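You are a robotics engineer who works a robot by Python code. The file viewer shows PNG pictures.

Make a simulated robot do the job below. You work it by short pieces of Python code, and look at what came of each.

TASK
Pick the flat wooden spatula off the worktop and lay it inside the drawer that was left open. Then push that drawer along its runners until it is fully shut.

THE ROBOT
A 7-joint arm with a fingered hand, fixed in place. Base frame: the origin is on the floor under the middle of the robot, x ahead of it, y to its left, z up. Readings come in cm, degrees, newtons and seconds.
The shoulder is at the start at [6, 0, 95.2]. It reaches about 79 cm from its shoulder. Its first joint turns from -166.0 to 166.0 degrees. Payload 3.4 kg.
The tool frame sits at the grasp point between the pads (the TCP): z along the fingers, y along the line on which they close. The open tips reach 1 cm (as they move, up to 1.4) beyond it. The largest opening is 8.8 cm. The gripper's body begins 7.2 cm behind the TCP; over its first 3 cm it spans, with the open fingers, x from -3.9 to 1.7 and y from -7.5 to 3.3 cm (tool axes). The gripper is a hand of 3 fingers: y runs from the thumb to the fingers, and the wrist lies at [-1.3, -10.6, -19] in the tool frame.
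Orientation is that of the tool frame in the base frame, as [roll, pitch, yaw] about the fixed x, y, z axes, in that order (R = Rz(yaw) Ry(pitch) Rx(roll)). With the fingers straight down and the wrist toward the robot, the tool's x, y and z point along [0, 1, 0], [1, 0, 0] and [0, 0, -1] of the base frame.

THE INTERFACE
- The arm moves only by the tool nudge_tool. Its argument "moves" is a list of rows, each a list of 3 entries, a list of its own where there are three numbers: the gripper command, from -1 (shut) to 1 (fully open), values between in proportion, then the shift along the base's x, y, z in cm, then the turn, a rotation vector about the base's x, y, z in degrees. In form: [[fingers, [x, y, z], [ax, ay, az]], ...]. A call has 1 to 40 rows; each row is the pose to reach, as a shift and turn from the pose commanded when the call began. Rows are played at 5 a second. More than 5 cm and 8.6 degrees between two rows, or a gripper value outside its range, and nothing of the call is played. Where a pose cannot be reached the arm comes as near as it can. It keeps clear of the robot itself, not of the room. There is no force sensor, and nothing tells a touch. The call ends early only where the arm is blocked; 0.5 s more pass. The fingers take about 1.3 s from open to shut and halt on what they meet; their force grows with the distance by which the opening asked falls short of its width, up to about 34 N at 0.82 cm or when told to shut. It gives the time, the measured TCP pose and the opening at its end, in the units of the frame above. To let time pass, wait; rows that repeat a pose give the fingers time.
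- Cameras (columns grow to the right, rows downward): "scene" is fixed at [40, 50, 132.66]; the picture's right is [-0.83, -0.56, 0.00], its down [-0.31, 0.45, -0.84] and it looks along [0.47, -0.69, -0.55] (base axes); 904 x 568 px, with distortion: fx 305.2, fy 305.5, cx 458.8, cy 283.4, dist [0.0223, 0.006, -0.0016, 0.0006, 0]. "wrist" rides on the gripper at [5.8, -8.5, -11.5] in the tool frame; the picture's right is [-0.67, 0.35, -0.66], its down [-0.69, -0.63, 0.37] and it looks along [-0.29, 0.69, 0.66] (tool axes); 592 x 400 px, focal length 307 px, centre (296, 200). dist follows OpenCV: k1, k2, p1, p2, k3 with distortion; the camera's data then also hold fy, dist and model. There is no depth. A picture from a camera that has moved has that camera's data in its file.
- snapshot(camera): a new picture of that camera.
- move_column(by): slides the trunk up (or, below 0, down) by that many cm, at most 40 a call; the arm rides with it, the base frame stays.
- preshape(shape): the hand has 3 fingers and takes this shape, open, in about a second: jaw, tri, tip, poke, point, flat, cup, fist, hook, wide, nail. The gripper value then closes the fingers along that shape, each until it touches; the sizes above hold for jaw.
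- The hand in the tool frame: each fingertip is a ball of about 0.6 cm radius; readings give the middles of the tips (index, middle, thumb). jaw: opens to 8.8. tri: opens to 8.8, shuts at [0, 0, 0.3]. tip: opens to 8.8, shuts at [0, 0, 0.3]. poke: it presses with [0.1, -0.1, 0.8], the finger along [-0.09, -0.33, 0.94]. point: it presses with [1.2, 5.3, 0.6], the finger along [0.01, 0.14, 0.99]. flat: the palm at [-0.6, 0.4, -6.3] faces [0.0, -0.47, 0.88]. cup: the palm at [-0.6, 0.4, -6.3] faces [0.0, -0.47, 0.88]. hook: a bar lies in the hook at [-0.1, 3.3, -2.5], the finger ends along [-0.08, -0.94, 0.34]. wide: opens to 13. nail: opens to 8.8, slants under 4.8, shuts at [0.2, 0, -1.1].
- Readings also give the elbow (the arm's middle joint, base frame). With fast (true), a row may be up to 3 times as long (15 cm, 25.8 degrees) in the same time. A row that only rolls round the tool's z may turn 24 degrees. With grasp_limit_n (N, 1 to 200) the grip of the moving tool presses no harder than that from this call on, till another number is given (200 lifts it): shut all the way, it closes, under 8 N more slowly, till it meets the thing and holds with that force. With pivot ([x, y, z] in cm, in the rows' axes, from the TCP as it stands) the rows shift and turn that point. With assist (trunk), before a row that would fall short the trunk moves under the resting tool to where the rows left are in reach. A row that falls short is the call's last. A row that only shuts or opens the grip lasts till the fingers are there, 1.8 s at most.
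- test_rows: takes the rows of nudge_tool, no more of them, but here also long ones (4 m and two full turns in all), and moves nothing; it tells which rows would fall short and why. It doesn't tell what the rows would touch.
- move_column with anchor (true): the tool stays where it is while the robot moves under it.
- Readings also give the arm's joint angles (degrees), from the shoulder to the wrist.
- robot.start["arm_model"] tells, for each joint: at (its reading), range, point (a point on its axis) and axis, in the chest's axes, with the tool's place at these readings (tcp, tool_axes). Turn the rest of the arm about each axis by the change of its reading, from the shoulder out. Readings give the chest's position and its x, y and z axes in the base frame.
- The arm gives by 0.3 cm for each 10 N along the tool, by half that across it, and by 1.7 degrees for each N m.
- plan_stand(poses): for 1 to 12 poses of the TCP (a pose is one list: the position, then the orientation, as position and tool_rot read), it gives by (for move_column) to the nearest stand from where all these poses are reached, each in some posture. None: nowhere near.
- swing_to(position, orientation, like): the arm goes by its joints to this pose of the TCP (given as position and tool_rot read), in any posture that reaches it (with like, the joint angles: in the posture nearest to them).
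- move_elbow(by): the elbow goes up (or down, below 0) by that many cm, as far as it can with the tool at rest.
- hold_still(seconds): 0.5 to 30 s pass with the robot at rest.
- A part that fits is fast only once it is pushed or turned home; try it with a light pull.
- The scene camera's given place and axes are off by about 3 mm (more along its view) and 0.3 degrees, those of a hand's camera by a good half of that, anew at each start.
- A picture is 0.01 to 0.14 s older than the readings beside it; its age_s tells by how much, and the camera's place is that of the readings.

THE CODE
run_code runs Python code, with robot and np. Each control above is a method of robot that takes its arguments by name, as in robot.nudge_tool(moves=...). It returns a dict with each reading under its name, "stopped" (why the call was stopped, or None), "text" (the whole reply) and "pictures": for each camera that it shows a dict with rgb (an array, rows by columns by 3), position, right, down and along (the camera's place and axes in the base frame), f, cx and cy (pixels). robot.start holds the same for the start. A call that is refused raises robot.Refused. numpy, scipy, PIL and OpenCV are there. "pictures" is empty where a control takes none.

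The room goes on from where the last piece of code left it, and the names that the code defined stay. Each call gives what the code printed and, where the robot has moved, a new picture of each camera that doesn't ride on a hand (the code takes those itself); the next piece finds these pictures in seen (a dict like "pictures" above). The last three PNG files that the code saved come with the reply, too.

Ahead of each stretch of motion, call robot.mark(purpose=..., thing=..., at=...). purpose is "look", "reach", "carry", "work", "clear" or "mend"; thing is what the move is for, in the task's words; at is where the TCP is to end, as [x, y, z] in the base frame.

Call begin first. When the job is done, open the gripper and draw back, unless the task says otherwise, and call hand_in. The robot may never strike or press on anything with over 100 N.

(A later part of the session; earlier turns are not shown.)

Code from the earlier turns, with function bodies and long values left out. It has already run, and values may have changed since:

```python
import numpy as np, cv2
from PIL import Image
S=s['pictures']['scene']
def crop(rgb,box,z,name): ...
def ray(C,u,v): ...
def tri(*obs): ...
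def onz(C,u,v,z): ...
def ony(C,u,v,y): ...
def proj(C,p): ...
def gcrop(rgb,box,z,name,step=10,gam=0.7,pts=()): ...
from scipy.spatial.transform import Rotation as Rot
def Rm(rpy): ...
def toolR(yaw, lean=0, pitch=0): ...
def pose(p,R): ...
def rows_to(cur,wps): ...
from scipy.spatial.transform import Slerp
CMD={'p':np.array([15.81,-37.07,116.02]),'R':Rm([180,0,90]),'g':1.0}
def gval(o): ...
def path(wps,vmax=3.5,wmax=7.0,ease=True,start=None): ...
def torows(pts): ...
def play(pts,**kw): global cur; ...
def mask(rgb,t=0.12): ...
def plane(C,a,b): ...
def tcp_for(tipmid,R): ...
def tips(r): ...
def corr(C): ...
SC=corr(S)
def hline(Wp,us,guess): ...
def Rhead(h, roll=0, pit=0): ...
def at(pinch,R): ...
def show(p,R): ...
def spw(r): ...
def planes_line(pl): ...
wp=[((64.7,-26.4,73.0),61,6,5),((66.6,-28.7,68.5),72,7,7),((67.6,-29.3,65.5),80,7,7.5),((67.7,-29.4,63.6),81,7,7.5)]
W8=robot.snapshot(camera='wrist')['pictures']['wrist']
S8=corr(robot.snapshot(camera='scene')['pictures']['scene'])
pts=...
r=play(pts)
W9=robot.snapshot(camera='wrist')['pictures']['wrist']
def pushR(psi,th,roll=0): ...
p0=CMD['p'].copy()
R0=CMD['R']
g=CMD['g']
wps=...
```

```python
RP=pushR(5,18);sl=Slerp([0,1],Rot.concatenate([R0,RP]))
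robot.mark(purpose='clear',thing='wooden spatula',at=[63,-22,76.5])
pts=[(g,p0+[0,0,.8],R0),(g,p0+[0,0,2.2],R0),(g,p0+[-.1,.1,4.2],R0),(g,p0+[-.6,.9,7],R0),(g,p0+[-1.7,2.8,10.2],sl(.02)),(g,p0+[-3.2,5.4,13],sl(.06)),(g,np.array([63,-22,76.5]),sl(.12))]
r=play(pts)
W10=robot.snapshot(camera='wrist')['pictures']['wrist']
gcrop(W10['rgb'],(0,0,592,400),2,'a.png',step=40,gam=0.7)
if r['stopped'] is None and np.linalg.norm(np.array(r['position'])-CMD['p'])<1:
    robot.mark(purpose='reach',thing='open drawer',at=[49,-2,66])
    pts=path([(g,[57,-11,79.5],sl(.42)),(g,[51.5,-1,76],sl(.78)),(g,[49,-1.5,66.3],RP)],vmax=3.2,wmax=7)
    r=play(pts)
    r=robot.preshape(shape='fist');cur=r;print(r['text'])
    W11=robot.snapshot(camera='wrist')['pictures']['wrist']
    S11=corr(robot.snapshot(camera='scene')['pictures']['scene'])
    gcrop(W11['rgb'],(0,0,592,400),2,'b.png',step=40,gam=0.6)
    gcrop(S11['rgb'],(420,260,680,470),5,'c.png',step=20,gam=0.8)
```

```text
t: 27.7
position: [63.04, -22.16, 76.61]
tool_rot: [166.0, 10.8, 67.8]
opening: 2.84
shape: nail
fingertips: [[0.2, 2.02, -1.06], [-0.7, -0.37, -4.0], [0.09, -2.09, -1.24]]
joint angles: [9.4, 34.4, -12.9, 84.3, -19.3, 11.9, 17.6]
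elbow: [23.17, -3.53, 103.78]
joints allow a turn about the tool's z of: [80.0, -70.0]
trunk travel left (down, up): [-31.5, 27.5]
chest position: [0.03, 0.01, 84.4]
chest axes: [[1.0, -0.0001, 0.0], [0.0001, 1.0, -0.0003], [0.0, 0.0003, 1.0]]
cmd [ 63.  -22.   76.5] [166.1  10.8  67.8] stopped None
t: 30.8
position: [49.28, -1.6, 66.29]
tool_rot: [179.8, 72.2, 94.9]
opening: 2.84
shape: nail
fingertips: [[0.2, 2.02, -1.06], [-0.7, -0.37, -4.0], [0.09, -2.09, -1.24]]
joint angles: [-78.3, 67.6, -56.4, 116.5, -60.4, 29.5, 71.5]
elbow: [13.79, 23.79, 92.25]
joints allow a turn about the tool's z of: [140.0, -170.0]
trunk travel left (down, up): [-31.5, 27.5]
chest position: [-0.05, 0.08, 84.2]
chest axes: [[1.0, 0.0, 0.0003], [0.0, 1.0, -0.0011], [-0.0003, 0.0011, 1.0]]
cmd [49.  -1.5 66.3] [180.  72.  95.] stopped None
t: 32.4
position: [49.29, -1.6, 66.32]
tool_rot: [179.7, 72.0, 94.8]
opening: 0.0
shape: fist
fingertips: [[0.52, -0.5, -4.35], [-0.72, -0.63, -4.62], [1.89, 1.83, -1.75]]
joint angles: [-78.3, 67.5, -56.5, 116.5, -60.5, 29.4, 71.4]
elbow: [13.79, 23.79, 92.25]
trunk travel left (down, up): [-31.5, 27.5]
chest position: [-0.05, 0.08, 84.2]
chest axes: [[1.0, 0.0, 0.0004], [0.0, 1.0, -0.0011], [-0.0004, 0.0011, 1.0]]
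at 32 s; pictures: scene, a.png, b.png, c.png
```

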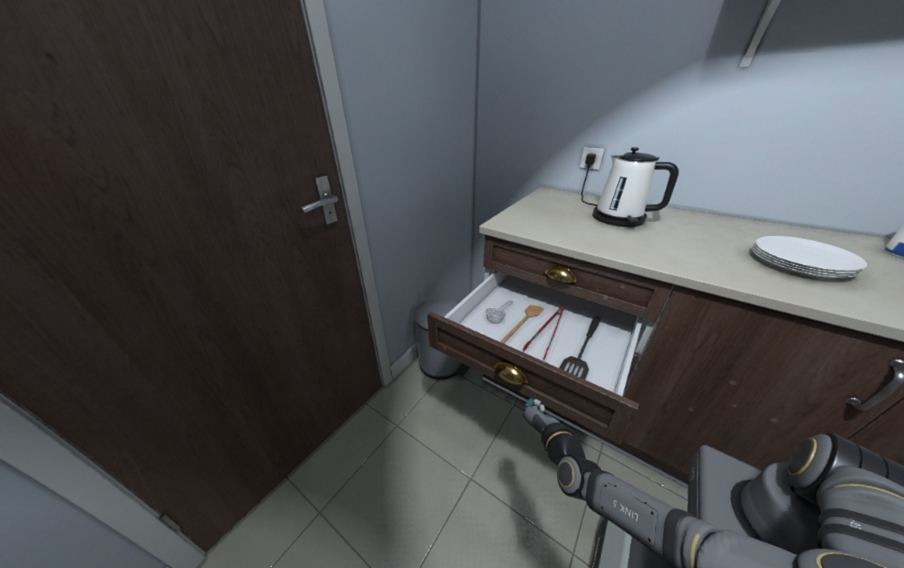

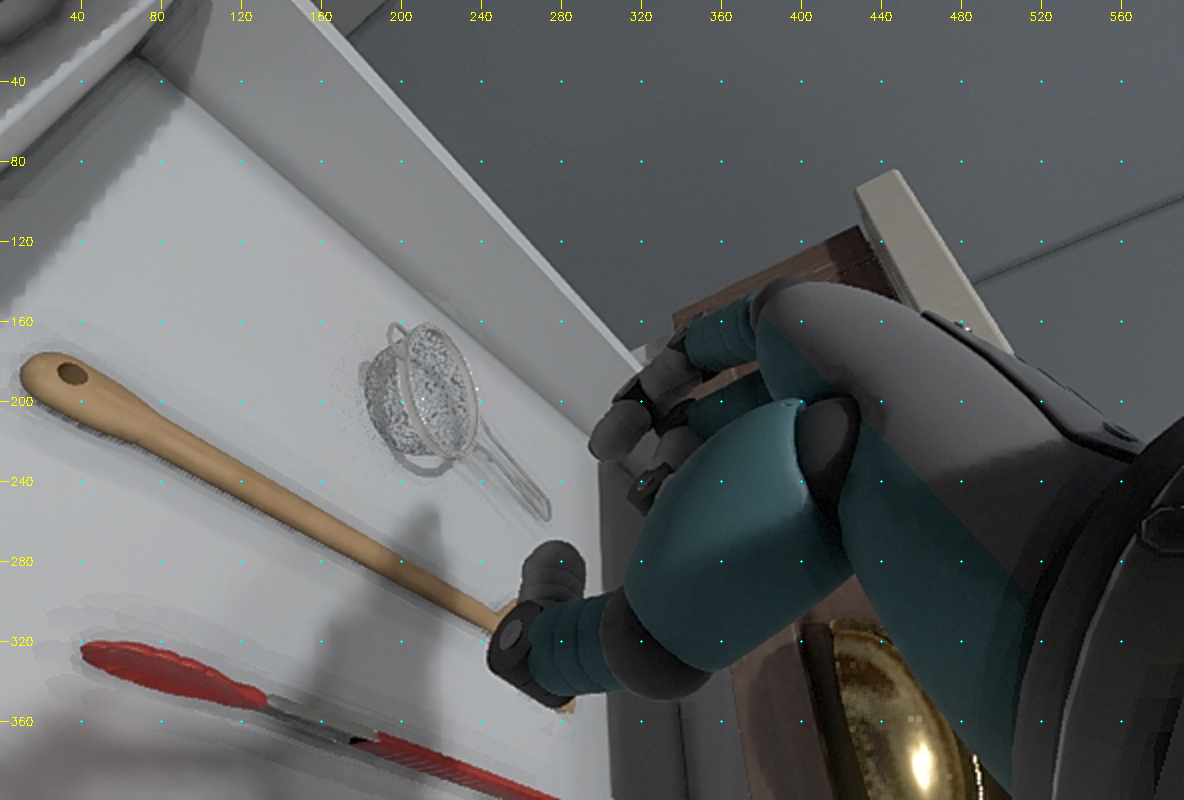

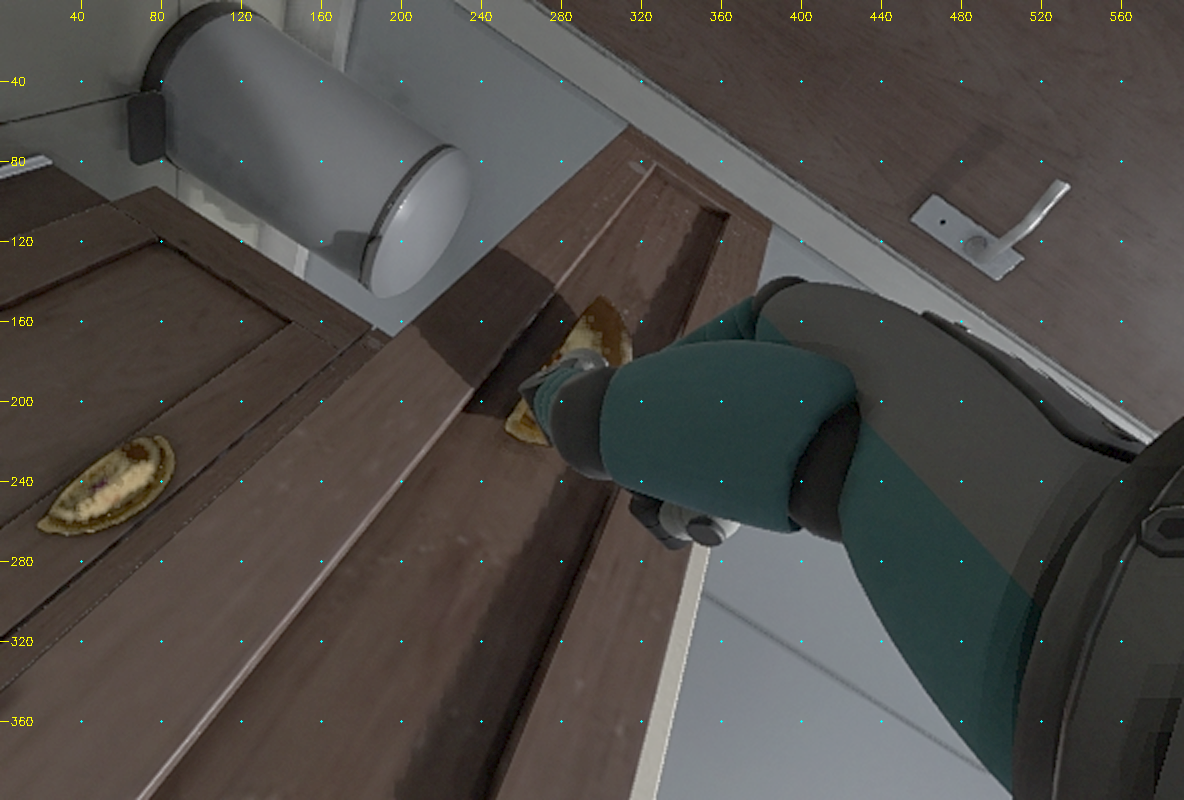

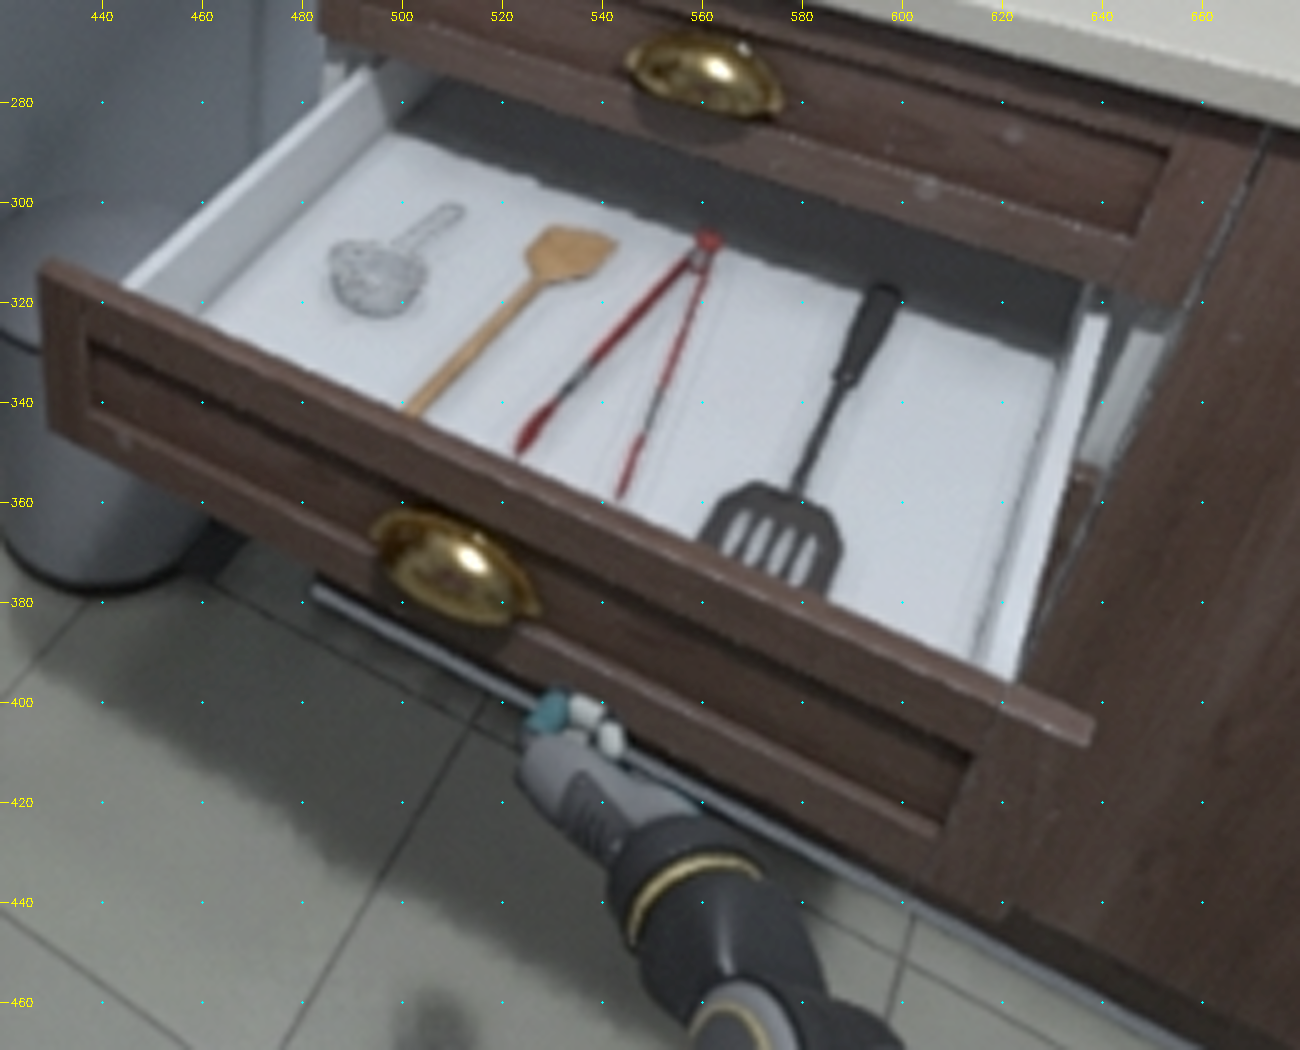

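```python
print(proj(W11,(89.78,-6.7,72.69)),tri((W11,384,110.5),(SC,427.2,313.5)),tri((W11,313.5,61.5),(SC,429,345)))
CMD['g']=1.0
ys=[-2.5,-4.2,-5.8,-7.0,-7.9,-8.7,-9.6,-10.8,-12.4];zs=[65.9,65.3,64.9,64.8]+[64.8]*5
while ys[-1]>-35: ys.append(ys[-1]-2.1);zs.append(64.8)
ys+= [ys[-1]-1.7,ys[-1]-2.9,ys[-1]-3.6,ys[-1]-4.0];zs+=[64.8]*4
pts=[(1.0,np.array([48.7,y,z]),RP) for y,z in zip(ys,zs)]
print(len(pts),ys[-1],robot.test_rows(moves=torows(pts+[(1.0,np.array([48.7,-45,64.8]),RP)]))['text'])
robot.mark(purpose='work',thing='open drawer',at=[48.7,-43.7,64.8])
r=play(pts)
W12=robot.snapshot(camera='wrist')['pictures']['wrist']
S12=corr(robot.snapshot(camera='scene')['pictures']['scene'])
gcrop(W12['rgb'],(0,0,592,400),2,'a.png',step=40,gam=0.6)
gcrop(S12['rgb'],(460,220,700,400),5,'b.png',step=10,gam=0.7)
```

```text
[388.74481951 112.01272225] (array([90.09, -7.08, 72.01]), [0.05, 0.05]) (array([90.29, -7.07, 58.2 ]), [0.1, 0.1])
24 -39.500000000000014 every row is in reach
fingertips at the last pose, as now bent (base frame): [[47.9, -40.8, 65.7], [47.8, -41.0, 67.0], [50.4, -42.7, 63.6]]
t: 38.9
position: [48.85, -39.4, 64.9]
tool_rot: [179.7, 72.0, 94.9]
opening: 8.07
shape: fist
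fingertips: [[0.47, -0.4, -4.89], [-0.79, -0.6, -4.88], [1.64, 1.52, -1.57]]
joint angles: [-21.5, 94.3, -71.7, 105.6, 7.0, -38.3, 2.6]
elbow: [31.26, 6.58, 81.49]
joints allow a turn about the tool's z of: [330.0, -220.0]
trunk travel left (down, up): [-31.5, 27.5]
chest position: [0.06, 0.11, 84.24]
chest axes: [[1.0, 0.0, -0.0001], [0.0, 1.0, -0.0006], [0.0001, 0.0006, 1.0]]
cmd [ 48.7 -39.5  64.8] [180.  72.  95.] stopped None
at 39 s; pictures: scene, a.png, b.png
```

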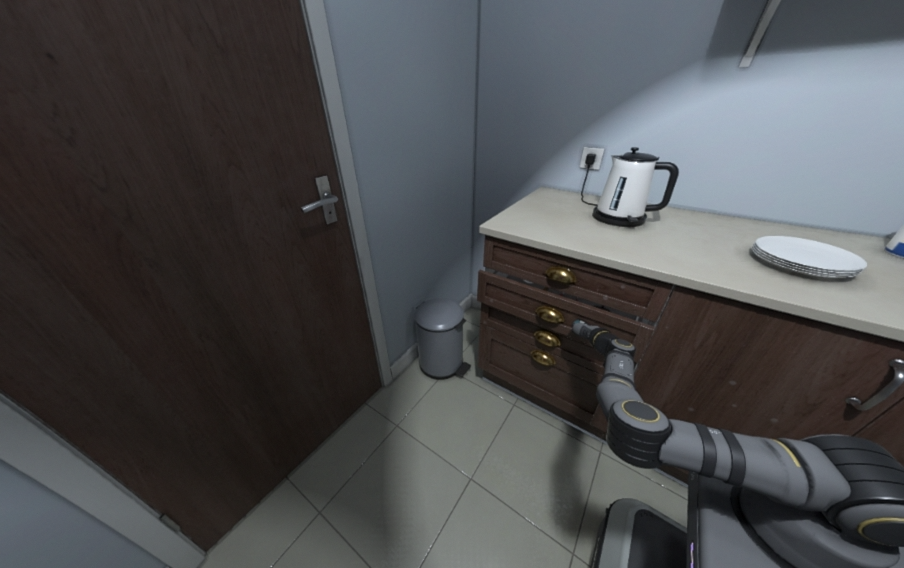

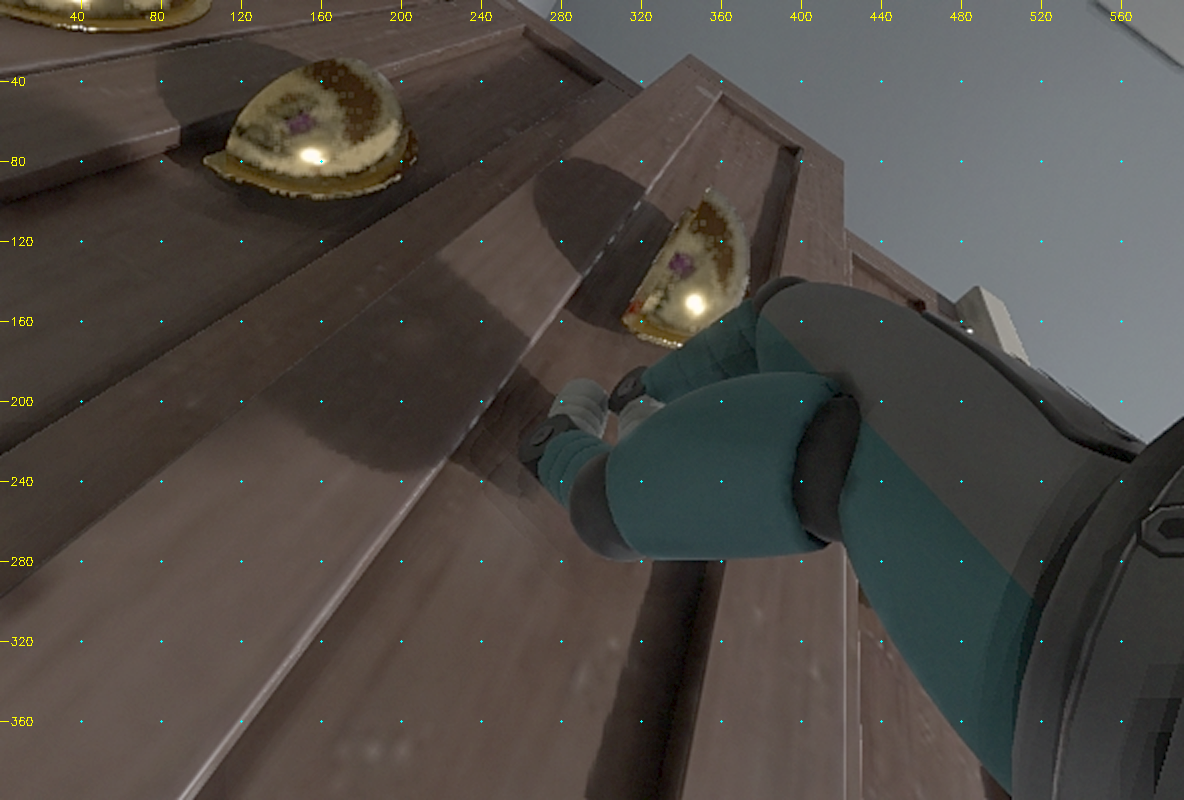

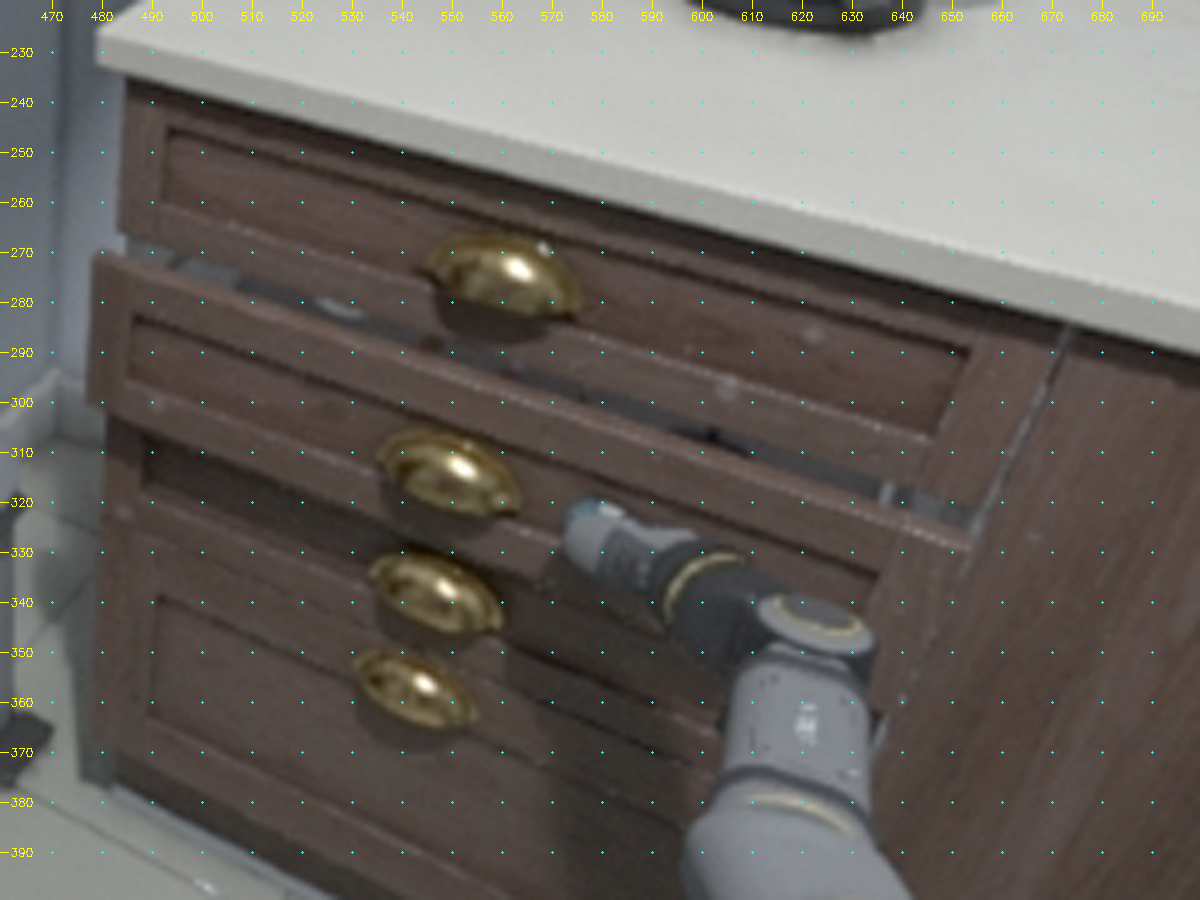

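```python
print(tips(cur).round(2))
print('far top outer',tri((S12,478,272),(W12,420.5,80)),onz(S12,478,272,72.6))
print('far bottom outer',tri((S12,477,300),(W12,343.5,26)))
print('near top outer',onz(S12,653,330.3,72.6), 'open was',onz(SC,637,408.5,72.6),onz(SC,427.2,313.5,72.6))
def onx(C,u,v,x):
    o,d=ray(C,u,v);return (o+d*(x-o[0])/d[0]).round(2)
for n,uv in dict(top=(420.5,80),bot=(343.5,26),upper=(422.5,114),lower=(319,46),lower2=(258,3)).items(): print(n,onx(W12,*uv,90))
gcrop(W12['rgb'],(240,0,520,180),5,'a.png',step=20,gam=0.55)
```

```text
[[ 48.02 -34.66  65.96]
 [ 47.85 -35.08  67.16]
 [ 50.18 -37.27  63.83]]
far top outer (array([ 89.82, -37.94,  72.04]), [0.04, 0.04]) [ 89.35 -37.06  72.6 ]
far bottom outer (array([ 89.89, -38.06,  58.35]), [0.18, 0.18])
near top outer [ 30.66 -37.18  72.6 ] open was [30.59 -6.55 72.6 ] [89.61 -6.58 72.6 ]
top [ 90.  -38.   72.1]
bot [ 90.   -37.96  58.21]
upper [ 90.   -41.78  75.8 ]
lower [ 90.   -42.16  56.42]
lower2 [ 90.   -42.03  45.25]
at 39 s; pictures: a.png
```

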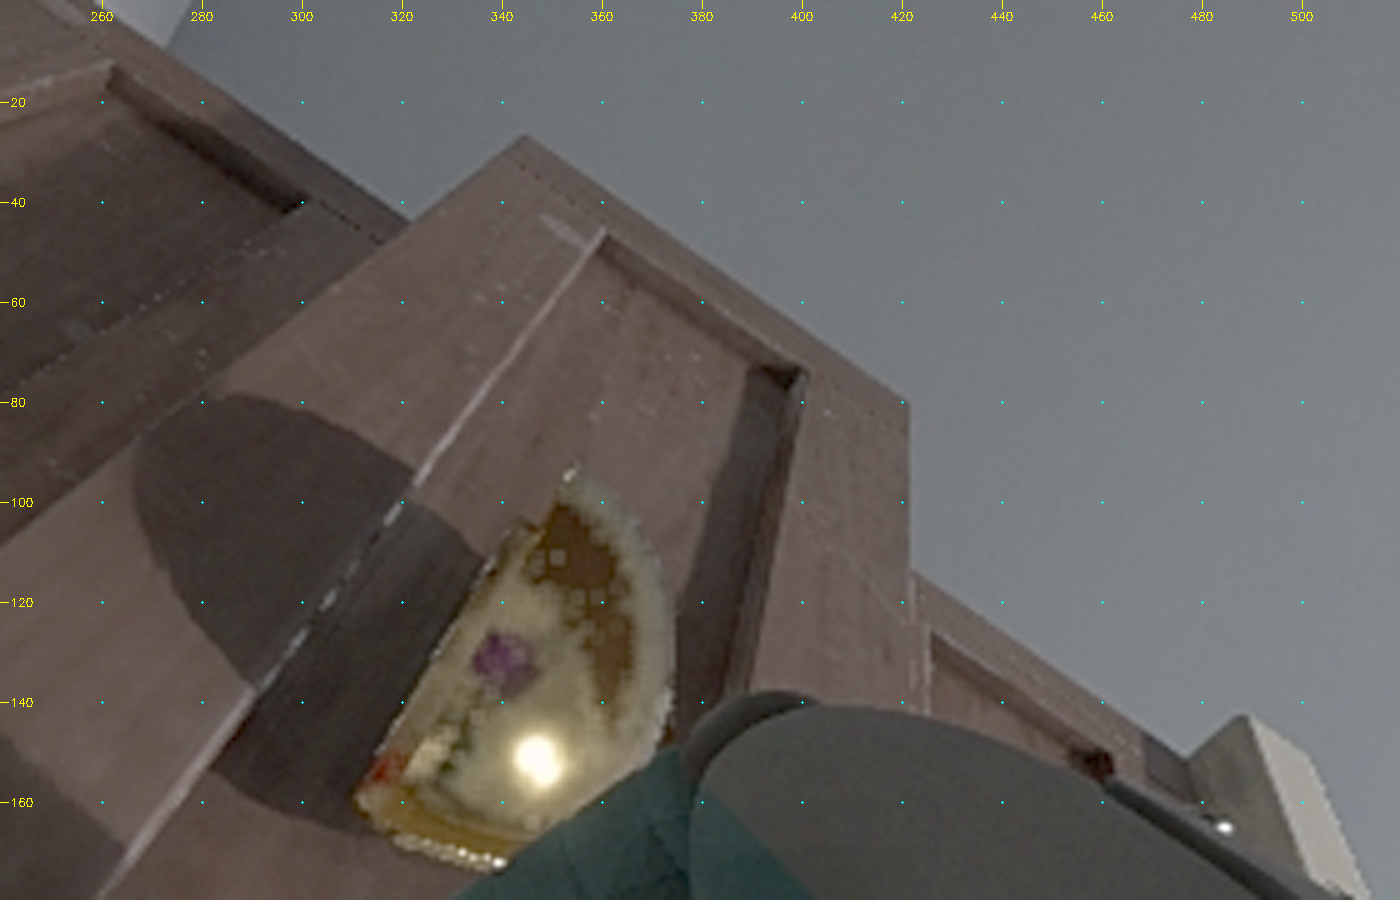

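```python
robot.mark(purpose='work',thing='open drawer',at=[48.7,-43.8,64.8])
p0=CMD['p'].copy()
pts=[(1.0,p0+[0,-d,0],RP) for d in (0.6,1.5,2.4,3.1,3.6,4.0,4.3)]
r=play(pts)
W13=robot.snapshot(camera='wrist')['pictures']['wrist']
S13=corr(robot.snapshot(camera='scene')['pictures']['scene'])
gcrop(W13['rgb'],(0,0,592,400),2,'a.png',step=40,gam=0.6)
gcrop(W13['rgb'],(240,0,520,180),5,'b.png',step=20,gam=0.55)
gcrop(S13['rgb'],(460,220,700,400),5,'c.png',step=10,gam=0.7)
```

```text
t: 40.8
position: [48.85, -43.46, 64.82]
tool_rot: [-180.0, 71.9, 95.3]
opening: 8.07
shape: fist
fingertips: [[0.49, -0.59, -4.89], [-0.79, -0.6, -4.88], [1.67, 1.63, -1.85]]
joint angles: [-13.0, 95.0, -73.2, 98.6, 3.9, -39.7, 3.8]
elbow: [31.93, 2.66, 80.98]
joints allow a turn about the tool's z of: [140.0, -140.0]
trunk travel left (down, up): [-31.5, 27.5]
chest position: [0.07, 0.25, 84.0]
chest axes: [[1.0, 0.0003, 0.0006], [-0.0003, 1.0, -0.0014], [-0.0006, 0.0014, 1.0]]
cmd [ 48.7 -43.8  64.8] [180.  72.  95.] stopped None
at 41 s; pictures: scene, a.png, b.png, c.png
```

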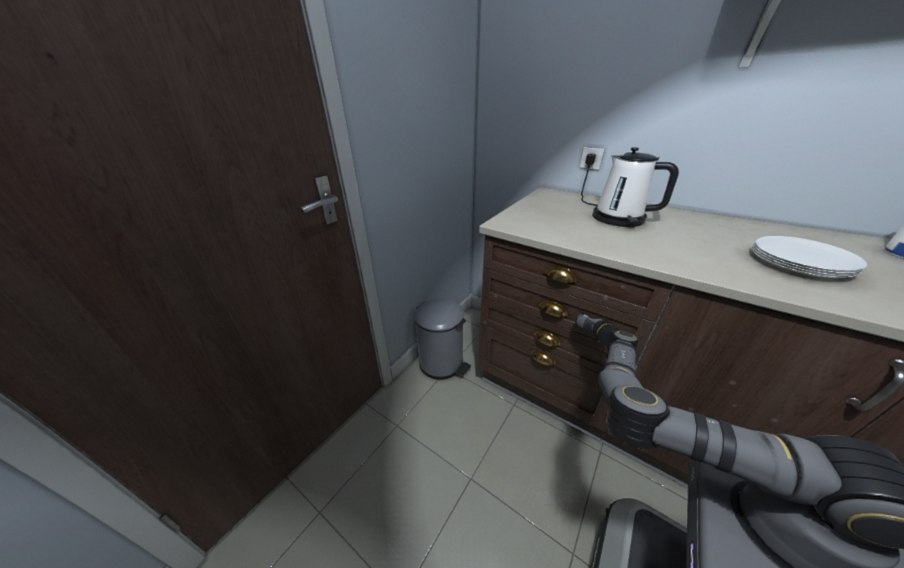

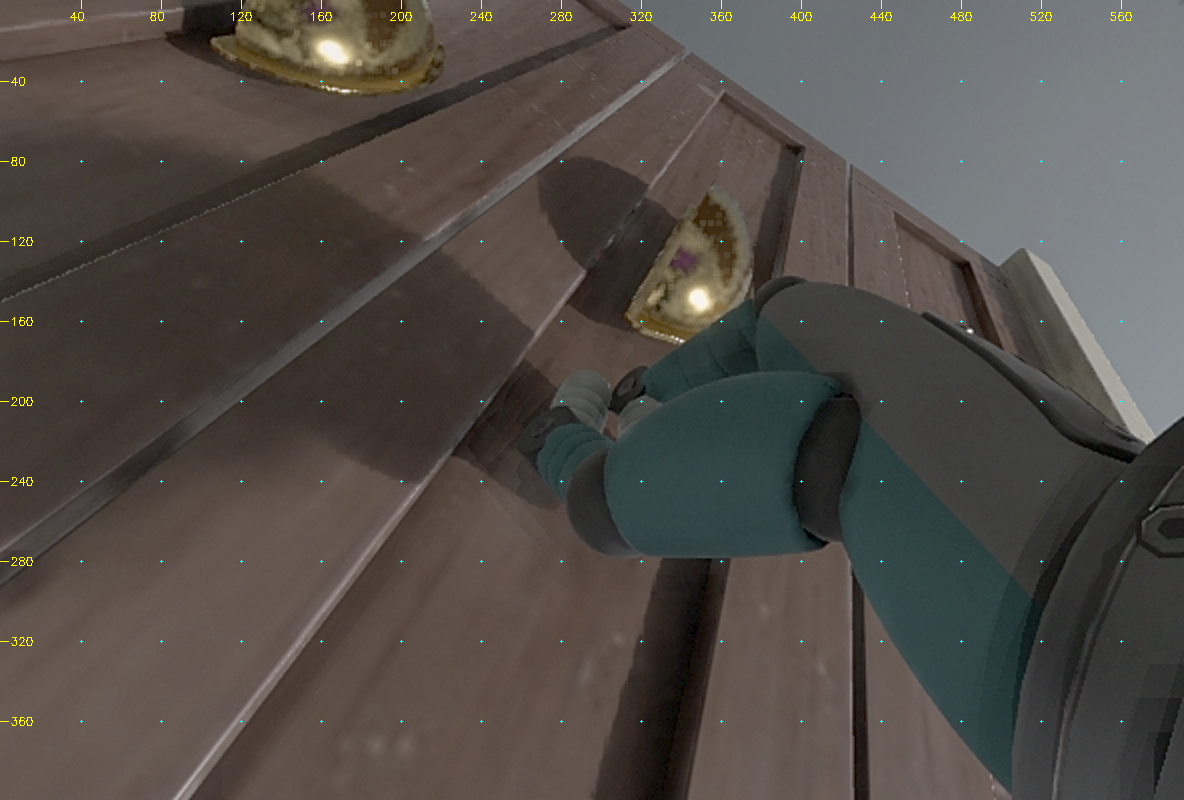

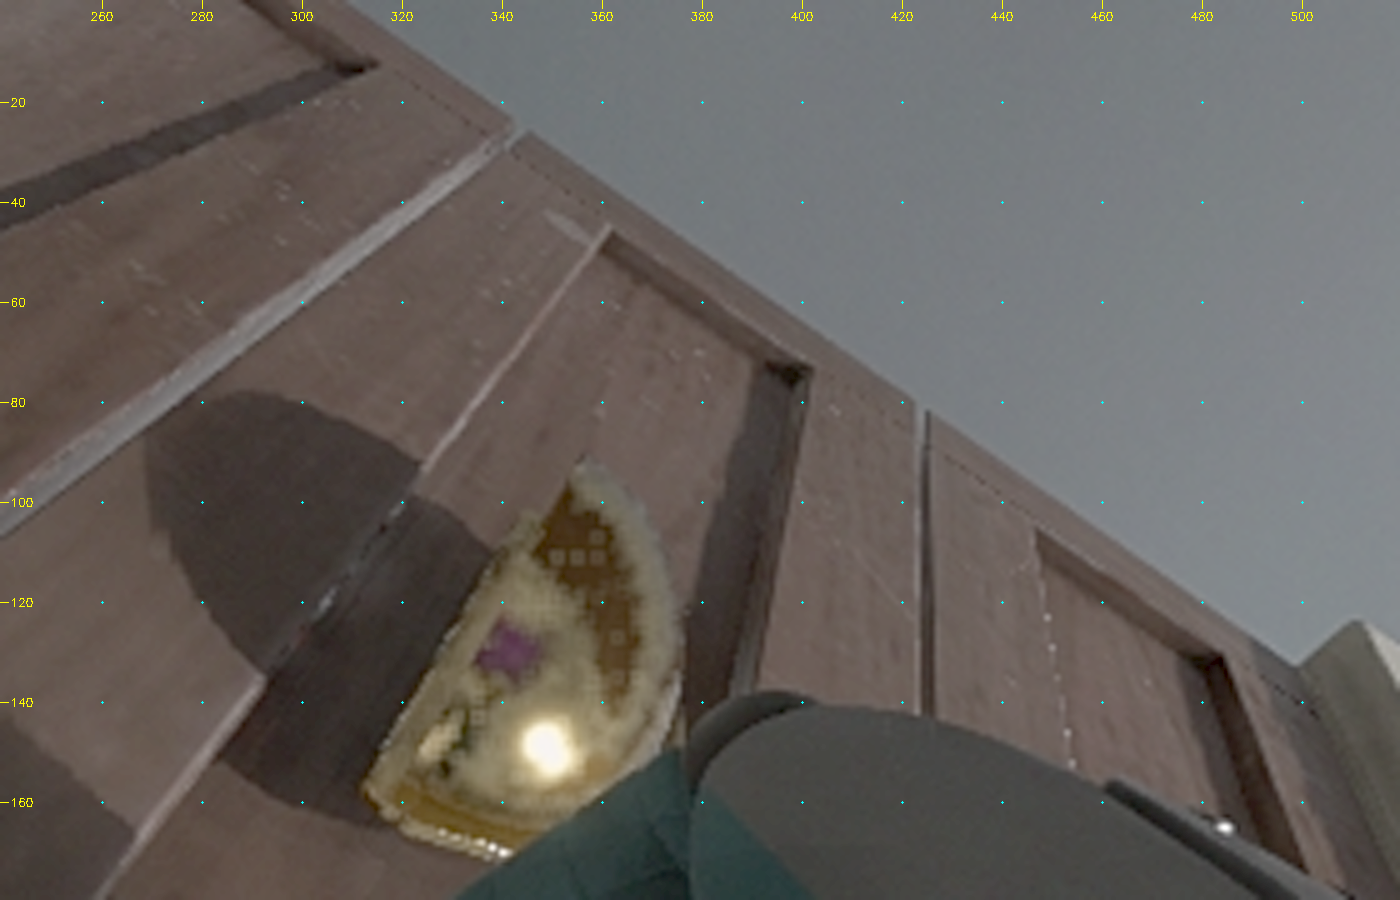

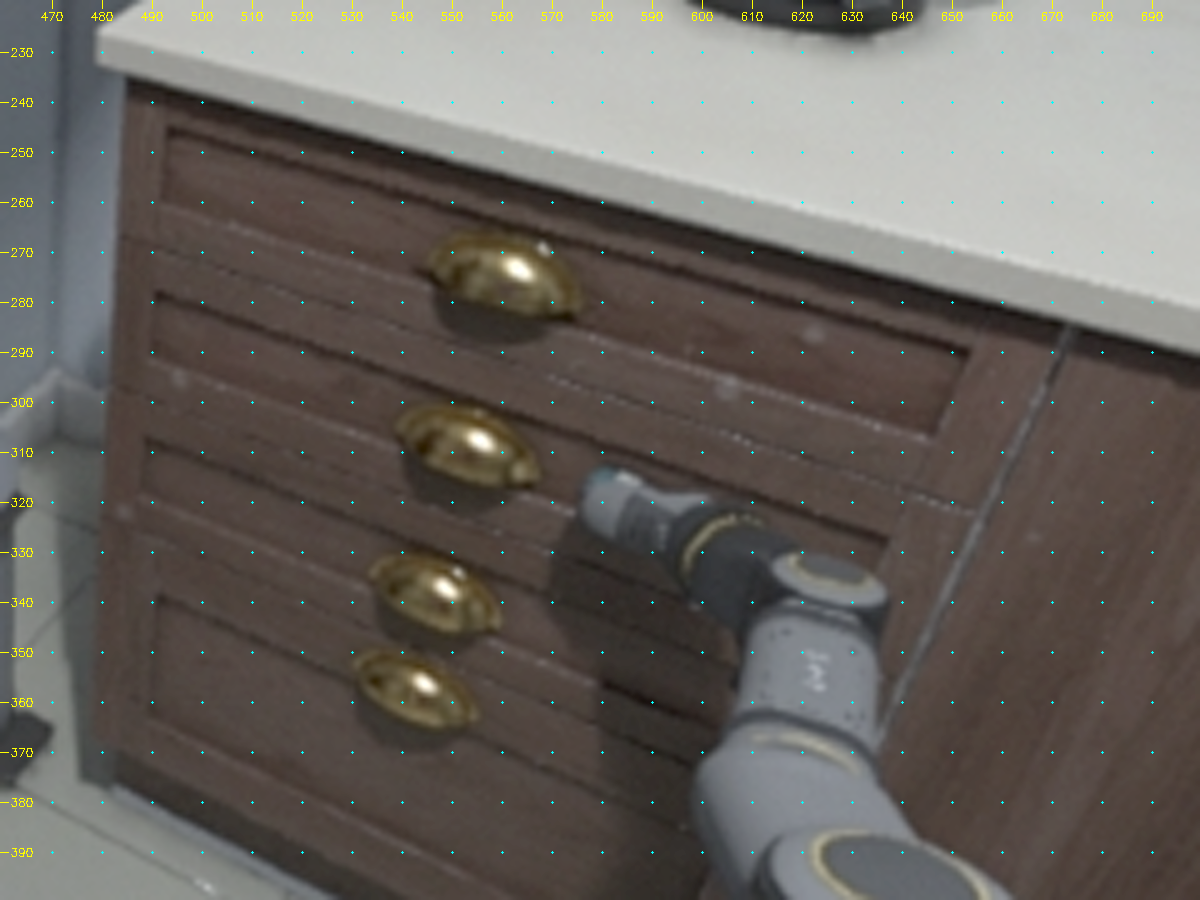

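```python
robot.mark(purpose='clear',thing='open drawer',at=[48,-28,68])
p0=CMD['p'].copy()
pts=[(1.0,p0+d,RP) for d in np.array([(0,.8,0),(0,2.4,0),(0,5,.3),(-.1,8.2,1),(-.3,11.4,1.9),(-.5,14,2.6),(-.7,15.8,3.2)])]
r=play(pts)
r=robot.preshape(shape='jaw');print(r['text'])
W14=robot.snapshot(camera='wrist')['pictures']['wrist']
S14=corr(robot.snapshot(camera='scene')['pictures']['scene'])
gcrop(W14['rgb'],(0,0,592,400),2,'a.png',step=40,gam=0.6)
gcrop(S14['rgb'],(460,130,780,400),4,'b.png',step=20,gam=0.7)
d=cv2.GaussianBlur(np.abs(S14['rgb'].astype(float)-S['rgb']).mean(2),(3,3),0)
Image.fromarray(np.clip(d*4,0,255).astype(np.uint8)).save('c.png')
```

```text
t: 42.9
position: [47.98, -28.19, 68.24]
tool_rot: [179.8, 72.1, 94.8]
opening: 8.07
shape: fist
fingertips: [[0.49, -0.59, -4.89], [-0.79, -0.6, -4.88], [1.58, 1.54, -1.64]]
joint angles: [-46.4, 85.9, -72.3, 123.7, 7.4, -30.0, 1.7]
elbow: [26.26, 16.61, 84.88]
joints allow a turn about the tool's z of: [30.0, -40.0]
trunk travel left (down, up): [-31.5, 27.5]
chest position: [-0.07, 0.06, 83.83]
chest axes: [[1.0, 0.0, 0.0002], [0.0, 1.0, -0.0006], [-0.0002, 0.0006, 1.0]]
cmd [ 48. -28.  68.] [180.  72.  95.] stopped None
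t: 43.8
position: [48.01, -28.2, 68.23]
tool_rot: [179.8, 72.1, 94.9]
opening: 7.88
shape: jaw
fingertips: [[0.5, 4.51, 0.39], [-0.93, 4.34, 0.35], [0.21, -4.78, 0.22]]
joint angles: [-46.4, 85.9, -72.3, 123.6, 7.4, -30.0, 1.7]
elbow: [26.26, 16.61, 84.88]
trunk travel left (down, up): [-31.5, 27.5]
chest position: [-0.07, 0.06, 83.83]
chest axes: [[1.0, 0.0, 0.0002], [0.0, 1.0, -0.0006], [-0.0002, 0.0006, 1.0]]
at 44 s; pictures: scene, a.png, b.png, c.png
```

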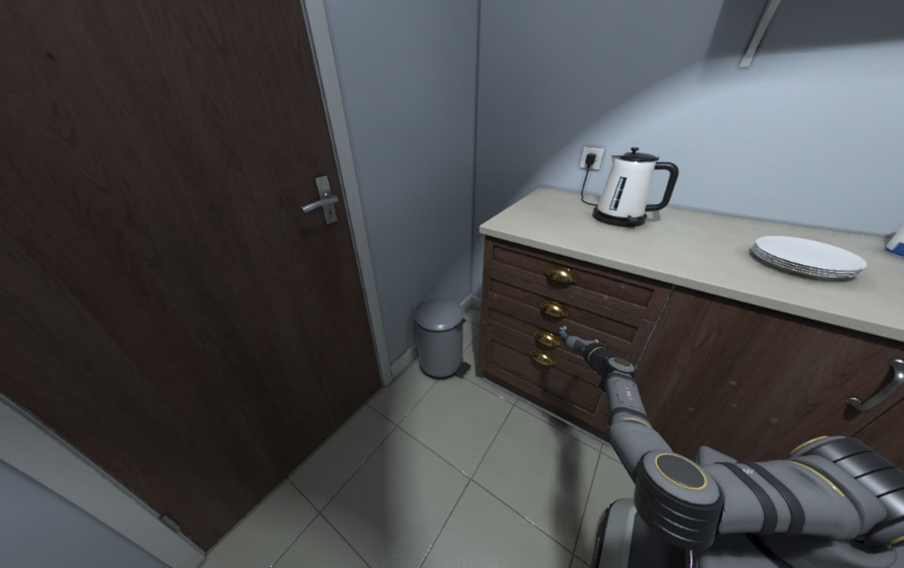

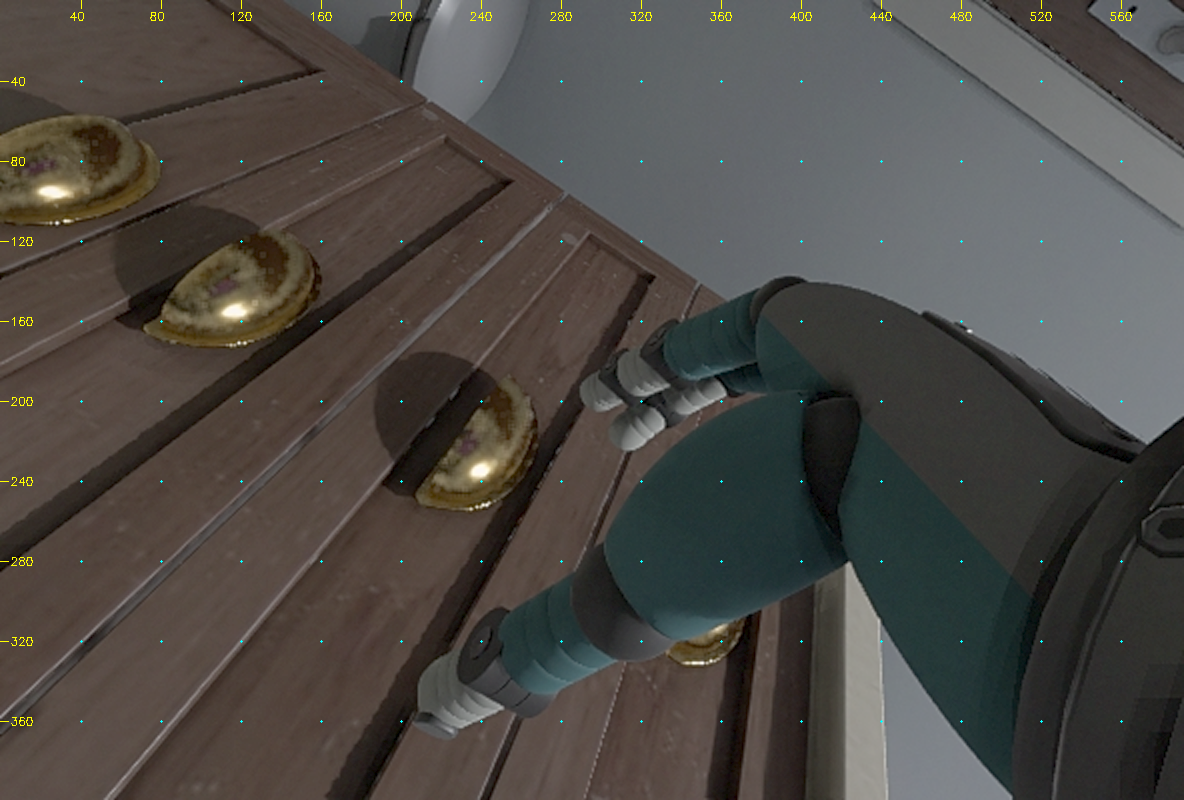

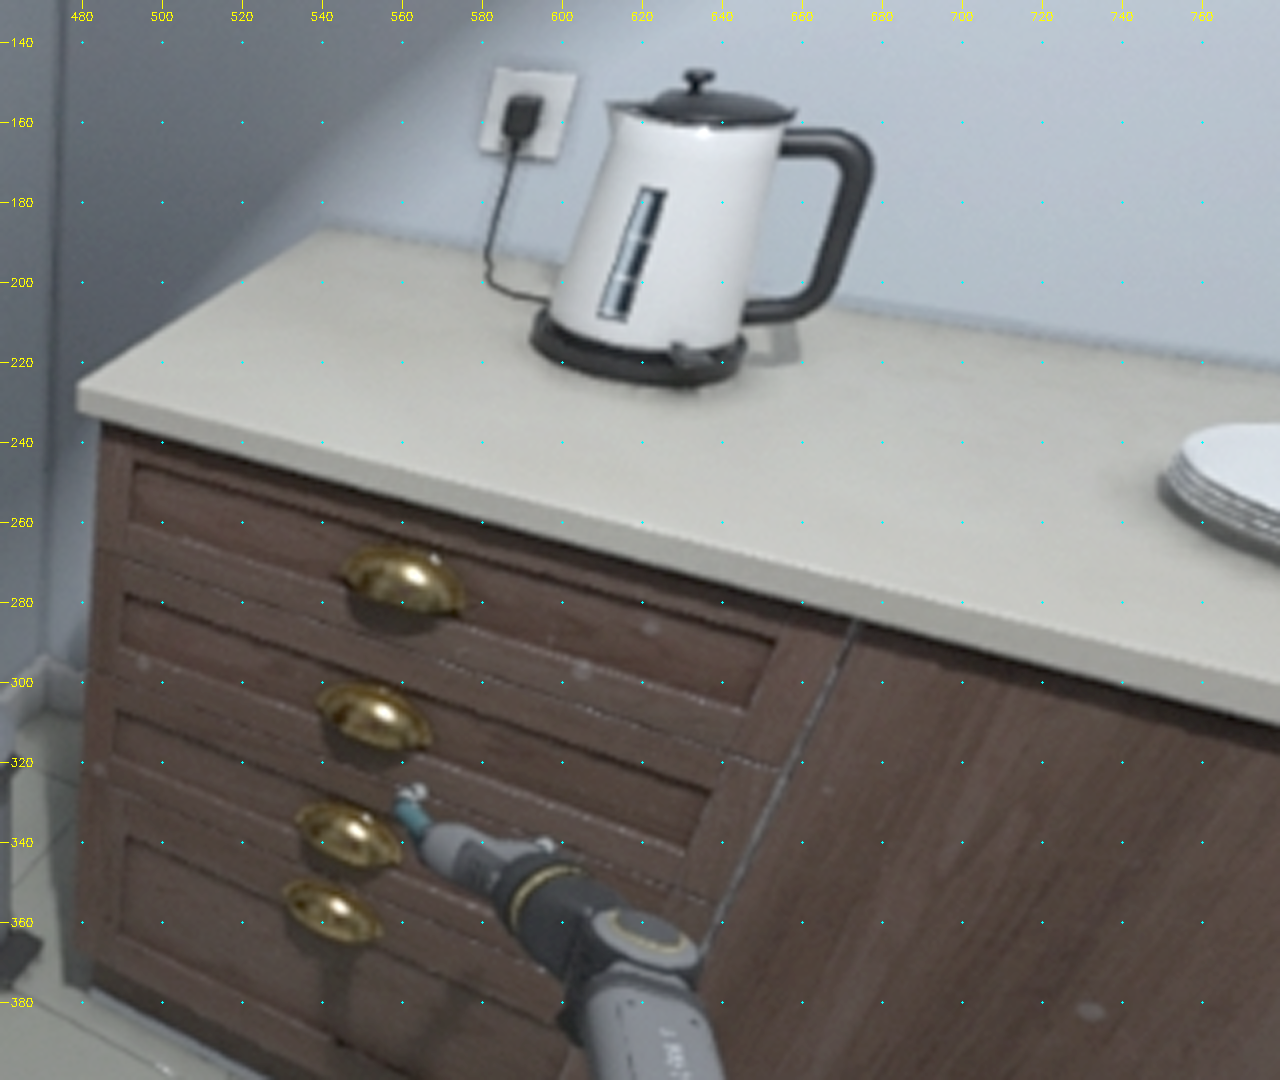

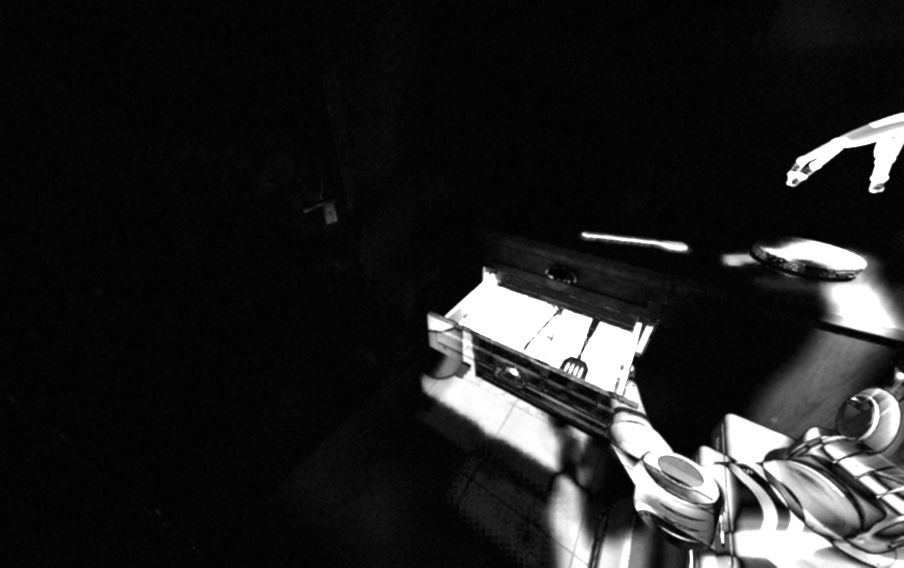

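Request:
hand_in()

```text
Handed in.
```

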